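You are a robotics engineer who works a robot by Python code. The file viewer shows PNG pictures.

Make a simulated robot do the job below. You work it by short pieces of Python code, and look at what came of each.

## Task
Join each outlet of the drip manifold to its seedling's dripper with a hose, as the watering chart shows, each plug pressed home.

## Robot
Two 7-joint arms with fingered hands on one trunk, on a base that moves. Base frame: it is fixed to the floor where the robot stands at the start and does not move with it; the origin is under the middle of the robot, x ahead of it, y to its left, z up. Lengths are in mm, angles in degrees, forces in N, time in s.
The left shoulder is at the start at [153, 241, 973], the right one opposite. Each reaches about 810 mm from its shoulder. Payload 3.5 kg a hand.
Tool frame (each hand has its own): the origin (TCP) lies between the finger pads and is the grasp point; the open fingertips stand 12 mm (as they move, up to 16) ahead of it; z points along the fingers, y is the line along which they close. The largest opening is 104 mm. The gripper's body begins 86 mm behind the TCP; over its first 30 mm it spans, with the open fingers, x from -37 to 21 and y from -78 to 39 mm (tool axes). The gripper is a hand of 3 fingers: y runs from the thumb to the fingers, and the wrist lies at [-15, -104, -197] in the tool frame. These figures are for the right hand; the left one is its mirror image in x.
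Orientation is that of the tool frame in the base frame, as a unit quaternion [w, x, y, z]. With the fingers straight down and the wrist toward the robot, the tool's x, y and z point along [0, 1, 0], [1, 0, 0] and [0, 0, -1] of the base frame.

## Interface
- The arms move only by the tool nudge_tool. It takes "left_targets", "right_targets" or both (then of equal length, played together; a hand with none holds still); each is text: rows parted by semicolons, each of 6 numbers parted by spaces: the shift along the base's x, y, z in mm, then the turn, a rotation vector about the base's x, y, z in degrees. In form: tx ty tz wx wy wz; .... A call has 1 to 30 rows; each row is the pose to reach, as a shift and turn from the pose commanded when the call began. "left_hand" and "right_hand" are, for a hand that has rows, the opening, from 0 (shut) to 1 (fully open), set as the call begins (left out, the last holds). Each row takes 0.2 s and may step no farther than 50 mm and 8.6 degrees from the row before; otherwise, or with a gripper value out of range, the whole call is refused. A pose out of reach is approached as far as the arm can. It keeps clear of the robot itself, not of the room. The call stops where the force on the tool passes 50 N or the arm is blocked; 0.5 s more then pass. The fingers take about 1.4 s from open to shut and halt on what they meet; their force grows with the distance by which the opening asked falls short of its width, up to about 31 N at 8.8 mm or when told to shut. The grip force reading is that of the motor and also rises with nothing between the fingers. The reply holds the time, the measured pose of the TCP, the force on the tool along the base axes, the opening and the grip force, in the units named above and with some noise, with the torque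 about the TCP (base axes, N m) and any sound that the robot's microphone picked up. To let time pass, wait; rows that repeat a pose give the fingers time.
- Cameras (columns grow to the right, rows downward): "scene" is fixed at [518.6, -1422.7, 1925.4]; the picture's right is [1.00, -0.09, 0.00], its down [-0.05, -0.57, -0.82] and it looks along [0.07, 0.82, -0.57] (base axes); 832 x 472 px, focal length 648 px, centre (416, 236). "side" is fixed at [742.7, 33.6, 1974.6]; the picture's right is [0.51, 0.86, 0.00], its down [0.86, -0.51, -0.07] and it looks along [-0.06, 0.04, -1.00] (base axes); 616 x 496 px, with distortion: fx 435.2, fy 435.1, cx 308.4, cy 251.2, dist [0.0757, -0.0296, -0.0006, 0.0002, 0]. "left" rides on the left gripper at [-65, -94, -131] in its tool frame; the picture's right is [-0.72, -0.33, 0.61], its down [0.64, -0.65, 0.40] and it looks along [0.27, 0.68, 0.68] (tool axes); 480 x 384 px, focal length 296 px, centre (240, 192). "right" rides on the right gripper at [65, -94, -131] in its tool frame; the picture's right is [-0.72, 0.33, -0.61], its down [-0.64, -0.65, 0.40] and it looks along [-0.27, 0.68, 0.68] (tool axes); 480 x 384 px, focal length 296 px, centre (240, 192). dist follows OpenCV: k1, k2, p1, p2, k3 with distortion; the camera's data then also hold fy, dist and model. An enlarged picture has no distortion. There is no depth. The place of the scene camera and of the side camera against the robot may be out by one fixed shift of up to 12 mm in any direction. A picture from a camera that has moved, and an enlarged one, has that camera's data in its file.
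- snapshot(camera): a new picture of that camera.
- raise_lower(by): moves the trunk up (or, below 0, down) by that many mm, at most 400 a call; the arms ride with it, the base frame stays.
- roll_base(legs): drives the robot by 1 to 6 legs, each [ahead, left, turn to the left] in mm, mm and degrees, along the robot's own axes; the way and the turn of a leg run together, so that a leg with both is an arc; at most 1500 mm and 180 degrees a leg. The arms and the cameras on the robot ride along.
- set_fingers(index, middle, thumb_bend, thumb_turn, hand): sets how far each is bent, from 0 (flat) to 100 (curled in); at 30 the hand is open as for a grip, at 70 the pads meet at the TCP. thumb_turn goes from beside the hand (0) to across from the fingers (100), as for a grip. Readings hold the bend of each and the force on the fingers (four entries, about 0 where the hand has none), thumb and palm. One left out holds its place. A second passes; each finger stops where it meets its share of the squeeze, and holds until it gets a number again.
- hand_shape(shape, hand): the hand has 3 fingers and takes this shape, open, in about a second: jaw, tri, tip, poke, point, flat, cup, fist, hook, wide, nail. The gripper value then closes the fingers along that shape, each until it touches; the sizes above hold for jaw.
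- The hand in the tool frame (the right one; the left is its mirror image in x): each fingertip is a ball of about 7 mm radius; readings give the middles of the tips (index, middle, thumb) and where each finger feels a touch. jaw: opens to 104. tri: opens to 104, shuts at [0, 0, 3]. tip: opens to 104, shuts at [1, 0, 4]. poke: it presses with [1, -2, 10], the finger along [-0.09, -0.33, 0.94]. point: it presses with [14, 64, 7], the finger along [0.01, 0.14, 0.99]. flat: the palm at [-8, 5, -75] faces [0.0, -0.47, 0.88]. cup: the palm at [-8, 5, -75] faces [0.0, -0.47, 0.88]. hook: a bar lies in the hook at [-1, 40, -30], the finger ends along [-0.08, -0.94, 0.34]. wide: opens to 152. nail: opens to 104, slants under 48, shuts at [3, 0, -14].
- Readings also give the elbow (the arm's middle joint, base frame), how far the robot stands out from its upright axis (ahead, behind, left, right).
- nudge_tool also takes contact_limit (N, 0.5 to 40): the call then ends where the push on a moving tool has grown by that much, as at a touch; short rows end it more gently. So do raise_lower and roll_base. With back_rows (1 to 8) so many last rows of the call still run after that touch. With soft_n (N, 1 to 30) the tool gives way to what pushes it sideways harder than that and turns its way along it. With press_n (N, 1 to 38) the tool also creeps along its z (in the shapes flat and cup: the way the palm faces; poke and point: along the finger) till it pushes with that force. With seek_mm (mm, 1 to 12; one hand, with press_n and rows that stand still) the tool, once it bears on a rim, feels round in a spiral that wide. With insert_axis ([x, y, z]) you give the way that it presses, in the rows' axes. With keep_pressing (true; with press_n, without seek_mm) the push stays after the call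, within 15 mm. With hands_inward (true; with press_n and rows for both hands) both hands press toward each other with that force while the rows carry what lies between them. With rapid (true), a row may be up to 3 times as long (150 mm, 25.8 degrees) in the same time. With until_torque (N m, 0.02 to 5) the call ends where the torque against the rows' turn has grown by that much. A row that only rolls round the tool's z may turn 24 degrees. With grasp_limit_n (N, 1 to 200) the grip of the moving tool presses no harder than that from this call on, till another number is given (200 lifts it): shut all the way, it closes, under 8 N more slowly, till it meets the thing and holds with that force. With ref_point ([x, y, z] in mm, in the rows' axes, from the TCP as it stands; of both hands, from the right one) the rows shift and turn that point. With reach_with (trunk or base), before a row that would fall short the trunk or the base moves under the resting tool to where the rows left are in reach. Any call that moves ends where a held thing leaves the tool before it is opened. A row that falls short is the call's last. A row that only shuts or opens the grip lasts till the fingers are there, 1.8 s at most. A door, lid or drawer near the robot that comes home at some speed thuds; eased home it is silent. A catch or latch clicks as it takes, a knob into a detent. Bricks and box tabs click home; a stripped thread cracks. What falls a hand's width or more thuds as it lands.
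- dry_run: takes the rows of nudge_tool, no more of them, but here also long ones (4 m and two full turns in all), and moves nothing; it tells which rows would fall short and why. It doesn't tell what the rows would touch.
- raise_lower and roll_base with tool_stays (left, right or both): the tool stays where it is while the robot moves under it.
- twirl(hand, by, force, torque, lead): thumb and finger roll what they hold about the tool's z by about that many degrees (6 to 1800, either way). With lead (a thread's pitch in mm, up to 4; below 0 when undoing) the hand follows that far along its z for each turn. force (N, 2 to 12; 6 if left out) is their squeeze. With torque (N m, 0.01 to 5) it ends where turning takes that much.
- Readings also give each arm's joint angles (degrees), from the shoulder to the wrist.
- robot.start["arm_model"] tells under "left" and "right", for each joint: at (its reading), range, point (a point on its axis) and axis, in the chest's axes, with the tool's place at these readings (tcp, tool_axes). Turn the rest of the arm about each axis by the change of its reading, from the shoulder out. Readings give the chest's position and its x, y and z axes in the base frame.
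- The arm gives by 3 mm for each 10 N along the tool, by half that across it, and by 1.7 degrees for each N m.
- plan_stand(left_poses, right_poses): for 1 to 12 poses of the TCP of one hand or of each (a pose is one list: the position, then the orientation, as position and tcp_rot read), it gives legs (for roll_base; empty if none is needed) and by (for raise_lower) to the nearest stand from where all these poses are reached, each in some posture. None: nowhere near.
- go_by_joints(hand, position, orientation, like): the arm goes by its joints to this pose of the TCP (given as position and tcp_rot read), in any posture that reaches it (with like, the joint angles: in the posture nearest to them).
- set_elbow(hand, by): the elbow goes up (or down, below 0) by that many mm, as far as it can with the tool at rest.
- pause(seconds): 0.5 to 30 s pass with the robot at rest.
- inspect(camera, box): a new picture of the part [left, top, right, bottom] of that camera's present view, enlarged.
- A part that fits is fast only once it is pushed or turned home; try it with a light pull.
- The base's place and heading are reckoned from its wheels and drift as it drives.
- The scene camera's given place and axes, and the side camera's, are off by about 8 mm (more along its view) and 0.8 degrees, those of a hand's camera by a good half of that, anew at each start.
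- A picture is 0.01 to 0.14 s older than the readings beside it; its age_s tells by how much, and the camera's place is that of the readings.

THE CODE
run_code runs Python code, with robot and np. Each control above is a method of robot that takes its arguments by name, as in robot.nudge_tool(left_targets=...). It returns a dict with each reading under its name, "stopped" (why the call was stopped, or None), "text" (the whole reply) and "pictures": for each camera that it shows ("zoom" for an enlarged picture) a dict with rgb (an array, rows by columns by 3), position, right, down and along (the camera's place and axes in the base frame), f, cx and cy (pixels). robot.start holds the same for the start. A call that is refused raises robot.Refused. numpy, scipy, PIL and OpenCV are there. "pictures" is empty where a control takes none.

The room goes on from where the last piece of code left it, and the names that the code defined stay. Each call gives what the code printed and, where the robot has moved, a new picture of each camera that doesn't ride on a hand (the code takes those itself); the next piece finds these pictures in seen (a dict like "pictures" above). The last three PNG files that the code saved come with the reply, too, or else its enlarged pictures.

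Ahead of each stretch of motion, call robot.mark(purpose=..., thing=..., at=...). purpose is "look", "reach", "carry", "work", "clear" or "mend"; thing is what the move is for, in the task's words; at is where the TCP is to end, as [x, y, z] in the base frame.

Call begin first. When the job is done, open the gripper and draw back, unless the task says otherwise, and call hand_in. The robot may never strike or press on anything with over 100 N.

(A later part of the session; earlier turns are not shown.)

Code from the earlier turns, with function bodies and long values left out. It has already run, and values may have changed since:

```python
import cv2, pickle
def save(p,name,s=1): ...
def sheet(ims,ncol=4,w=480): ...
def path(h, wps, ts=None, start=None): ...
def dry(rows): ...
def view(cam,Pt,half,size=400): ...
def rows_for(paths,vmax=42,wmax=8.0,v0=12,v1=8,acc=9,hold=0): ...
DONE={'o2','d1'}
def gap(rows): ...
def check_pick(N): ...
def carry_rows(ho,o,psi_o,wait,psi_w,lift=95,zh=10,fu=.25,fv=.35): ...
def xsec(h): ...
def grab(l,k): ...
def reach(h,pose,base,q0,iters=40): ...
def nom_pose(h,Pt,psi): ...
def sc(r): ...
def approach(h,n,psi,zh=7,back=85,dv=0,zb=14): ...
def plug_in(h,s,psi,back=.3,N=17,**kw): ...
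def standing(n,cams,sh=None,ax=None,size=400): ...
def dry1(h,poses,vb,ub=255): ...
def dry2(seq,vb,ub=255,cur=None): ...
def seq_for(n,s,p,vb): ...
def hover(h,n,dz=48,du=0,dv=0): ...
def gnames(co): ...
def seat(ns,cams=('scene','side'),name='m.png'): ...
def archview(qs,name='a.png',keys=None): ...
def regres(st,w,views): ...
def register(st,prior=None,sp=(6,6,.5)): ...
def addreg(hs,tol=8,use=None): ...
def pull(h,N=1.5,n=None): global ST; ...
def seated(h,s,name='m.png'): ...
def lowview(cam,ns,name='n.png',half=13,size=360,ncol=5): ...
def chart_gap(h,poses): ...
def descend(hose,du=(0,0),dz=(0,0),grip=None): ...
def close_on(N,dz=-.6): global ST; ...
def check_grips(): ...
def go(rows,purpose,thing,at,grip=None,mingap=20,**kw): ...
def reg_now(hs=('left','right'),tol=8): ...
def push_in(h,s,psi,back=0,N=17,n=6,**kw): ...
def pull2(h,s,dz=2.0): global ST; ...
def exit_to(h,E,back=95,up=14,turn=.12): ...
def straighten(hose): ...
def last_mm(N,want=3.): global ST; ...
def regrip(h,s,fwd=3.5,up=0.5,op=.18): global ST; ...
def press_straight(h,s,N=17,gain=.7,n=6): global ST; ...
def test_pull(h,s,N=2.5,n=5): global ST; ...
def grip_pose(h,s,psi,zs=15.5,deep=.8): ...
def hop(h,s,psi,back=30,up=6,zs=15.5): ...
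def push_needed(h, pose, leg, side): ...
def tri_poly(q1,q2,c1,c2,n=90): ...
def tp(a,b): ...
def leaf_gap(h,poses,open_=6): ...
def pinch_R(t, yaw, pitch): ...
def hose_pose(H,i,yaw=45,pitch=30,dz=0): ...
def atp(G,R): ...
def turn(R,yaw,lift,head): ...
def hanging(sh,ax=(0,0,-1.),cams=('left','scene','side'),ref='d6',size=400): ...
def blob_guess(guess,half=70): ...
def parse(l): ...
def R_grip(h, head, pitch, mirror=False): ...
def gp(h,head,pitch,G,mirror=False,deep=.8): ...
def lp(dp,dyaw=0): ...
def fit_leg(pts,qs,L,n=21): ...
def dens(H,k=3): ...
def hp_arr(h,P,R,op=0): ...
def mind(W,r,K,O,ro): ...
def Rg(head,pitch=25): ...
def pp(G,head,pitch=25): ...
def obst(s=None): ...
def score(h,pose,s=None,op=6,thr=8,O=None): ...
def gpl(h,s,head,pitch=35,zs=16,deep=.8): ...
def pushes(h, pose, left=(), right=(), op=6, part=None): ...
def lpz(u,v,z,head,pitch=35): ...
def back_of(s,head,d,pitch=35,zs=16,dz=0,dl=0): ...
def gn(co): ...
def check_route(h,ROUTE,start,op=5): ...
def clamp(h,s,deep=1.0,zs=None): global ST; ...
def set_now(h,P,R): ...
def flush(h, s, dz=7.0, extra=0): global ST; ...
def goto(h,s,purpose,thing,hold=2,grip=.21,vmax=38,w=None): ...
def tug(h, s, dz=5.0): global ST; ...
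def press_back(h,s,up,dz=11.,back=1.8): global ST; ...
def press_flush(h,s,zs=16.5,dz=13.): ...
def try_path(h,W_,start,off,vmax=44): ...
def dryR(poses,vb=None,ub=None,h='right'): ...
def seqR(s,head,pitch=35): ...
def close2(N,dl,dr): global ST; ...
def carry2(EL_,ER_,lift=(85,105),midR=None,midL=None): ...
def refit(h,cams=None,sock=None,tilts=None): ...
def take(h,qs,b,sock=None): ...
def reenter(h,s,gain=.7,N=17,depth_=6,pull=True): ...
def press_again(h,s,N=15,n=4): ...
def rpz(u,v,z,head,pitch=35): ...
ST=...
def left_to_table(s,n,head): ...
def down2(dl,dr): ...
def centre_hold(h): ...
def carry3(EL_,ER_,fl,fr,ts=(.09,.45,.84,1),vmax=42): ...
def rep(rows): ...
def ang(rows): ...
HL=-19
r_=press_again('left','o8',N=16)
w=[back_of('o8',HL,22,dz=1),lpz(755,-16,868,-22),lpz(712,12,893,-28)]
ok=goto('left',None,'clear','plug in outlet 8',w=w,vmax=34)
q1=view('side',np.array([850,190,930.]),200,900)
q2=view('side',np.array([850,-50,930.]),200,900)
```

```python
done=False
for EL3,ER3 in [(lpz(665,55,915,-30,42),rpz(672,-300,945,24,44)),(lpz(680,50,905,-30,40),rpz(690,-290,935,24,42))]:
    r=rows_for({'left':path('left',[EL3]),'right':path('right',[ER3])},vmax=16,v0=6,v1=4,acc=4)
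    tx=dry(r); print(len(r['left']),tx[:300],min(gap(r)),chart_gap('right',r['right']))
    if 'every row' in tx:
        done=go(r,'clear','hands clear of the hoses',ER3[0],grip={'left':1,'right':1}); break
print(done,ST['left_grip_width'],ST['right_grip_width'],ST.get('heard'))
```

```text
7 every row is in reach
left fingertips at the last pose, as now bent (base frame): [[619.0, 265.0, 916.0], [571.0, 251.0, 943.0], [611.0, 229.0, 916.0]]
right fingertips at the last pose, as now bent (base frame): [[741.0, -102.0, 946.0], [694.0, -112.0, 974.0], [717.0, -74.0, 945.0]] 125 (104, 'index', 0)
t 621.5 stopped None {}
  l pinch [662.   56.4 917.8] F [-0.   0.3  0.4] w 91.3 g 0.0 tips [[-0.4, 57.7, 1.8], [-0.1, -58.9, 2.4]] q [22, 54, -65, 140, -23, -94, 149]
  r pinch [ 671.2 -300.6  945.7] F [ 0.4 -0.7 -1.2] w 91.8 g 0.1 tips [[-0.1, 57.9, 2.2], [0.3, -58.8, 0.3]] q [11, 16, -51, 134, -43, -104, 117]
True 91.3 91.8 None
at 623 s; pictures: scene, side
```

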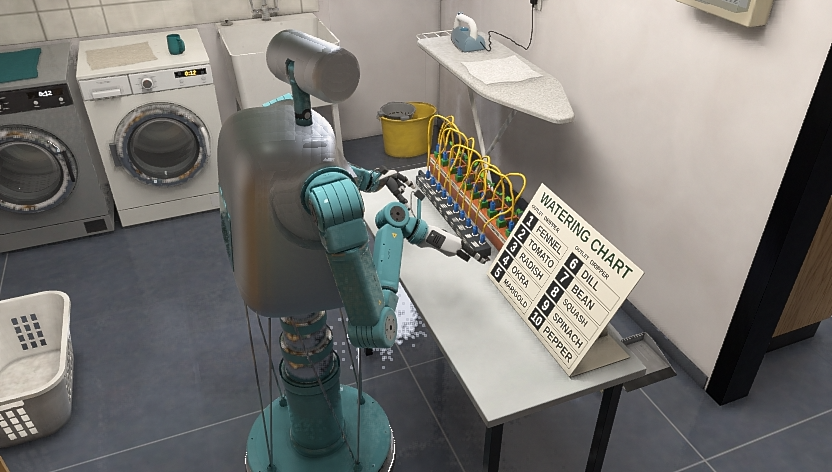

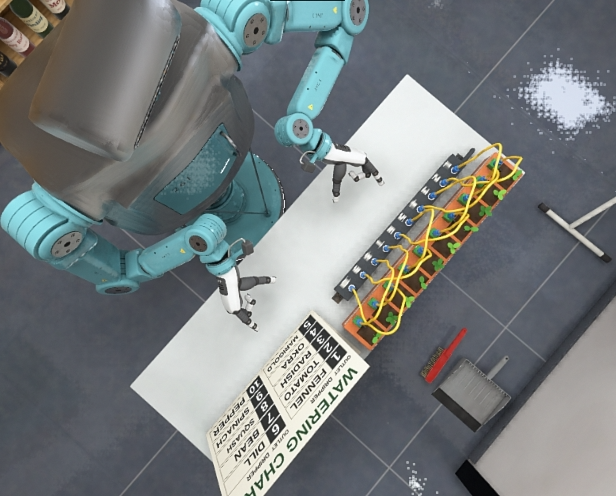

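```python
from PIL import Image
p0=robot.start['pictures']
a=[np.hstack([p0[c]['rgb'],seen[c]['rgb']]) for c in ('scene','side')]
W_=max(x.shape[1] for x in a); im=np.vstack([np.pad(x,((0,0),(0,W_-x.shape[1]),(0,0))) for x in a]); Image.fromarray(im).save('a.png')
ims=[cv2.resize(robot.snapshot(camera=c)['pictures'][c]['rgb'],(800,640),interpolation=cv2.INTER_CUBIC) for c in ('left','right')]
Image.fromarray(np.hstack(ims)).save('b.png')
z=robot.inspect(camera='scene',box=[405,105,655,385])['pictures']['zoom']['rgb']; Image.fromarray(z).save('c.png')
```

```text
at 625 s; pictures: a.png, b.png, c.png
```

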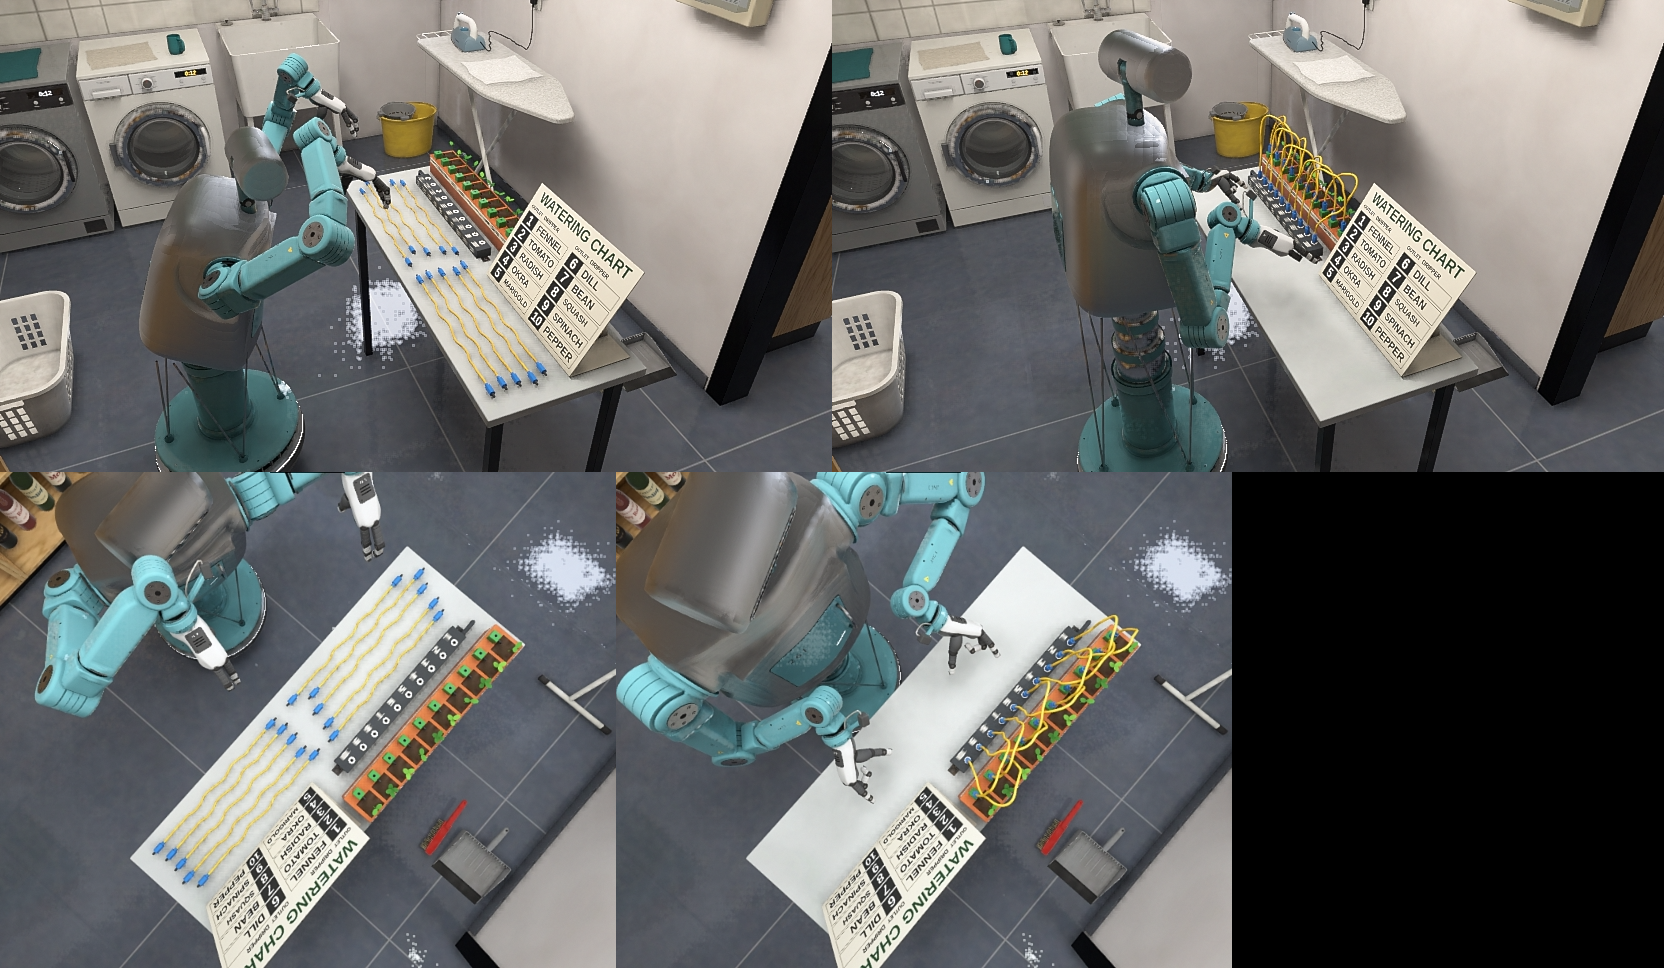

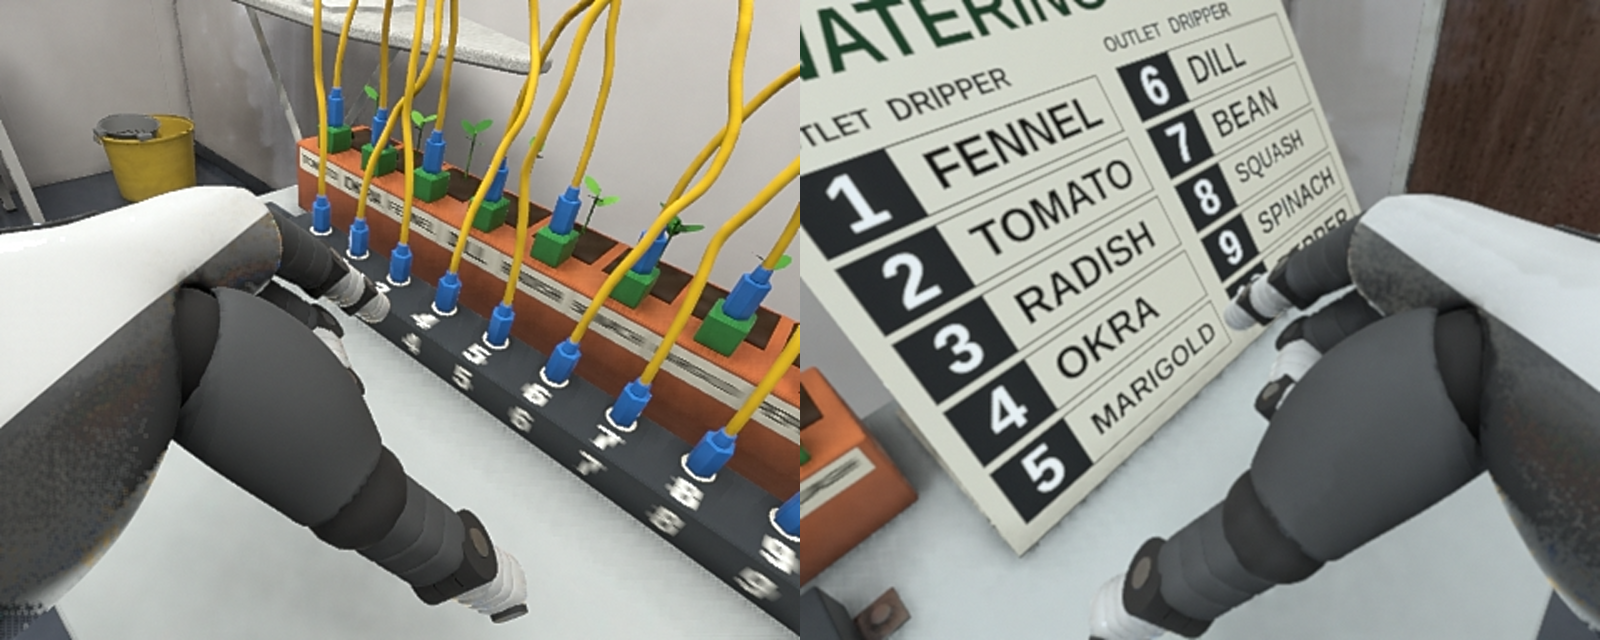

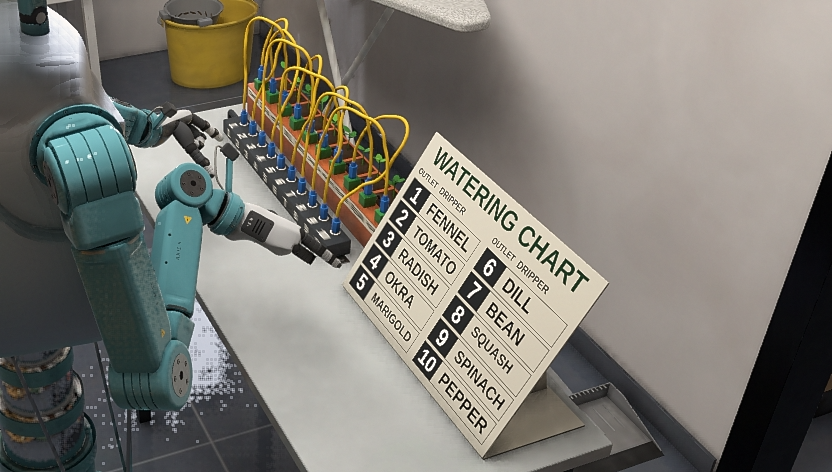

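Request:
hand_in()

```text
Handed in.
```

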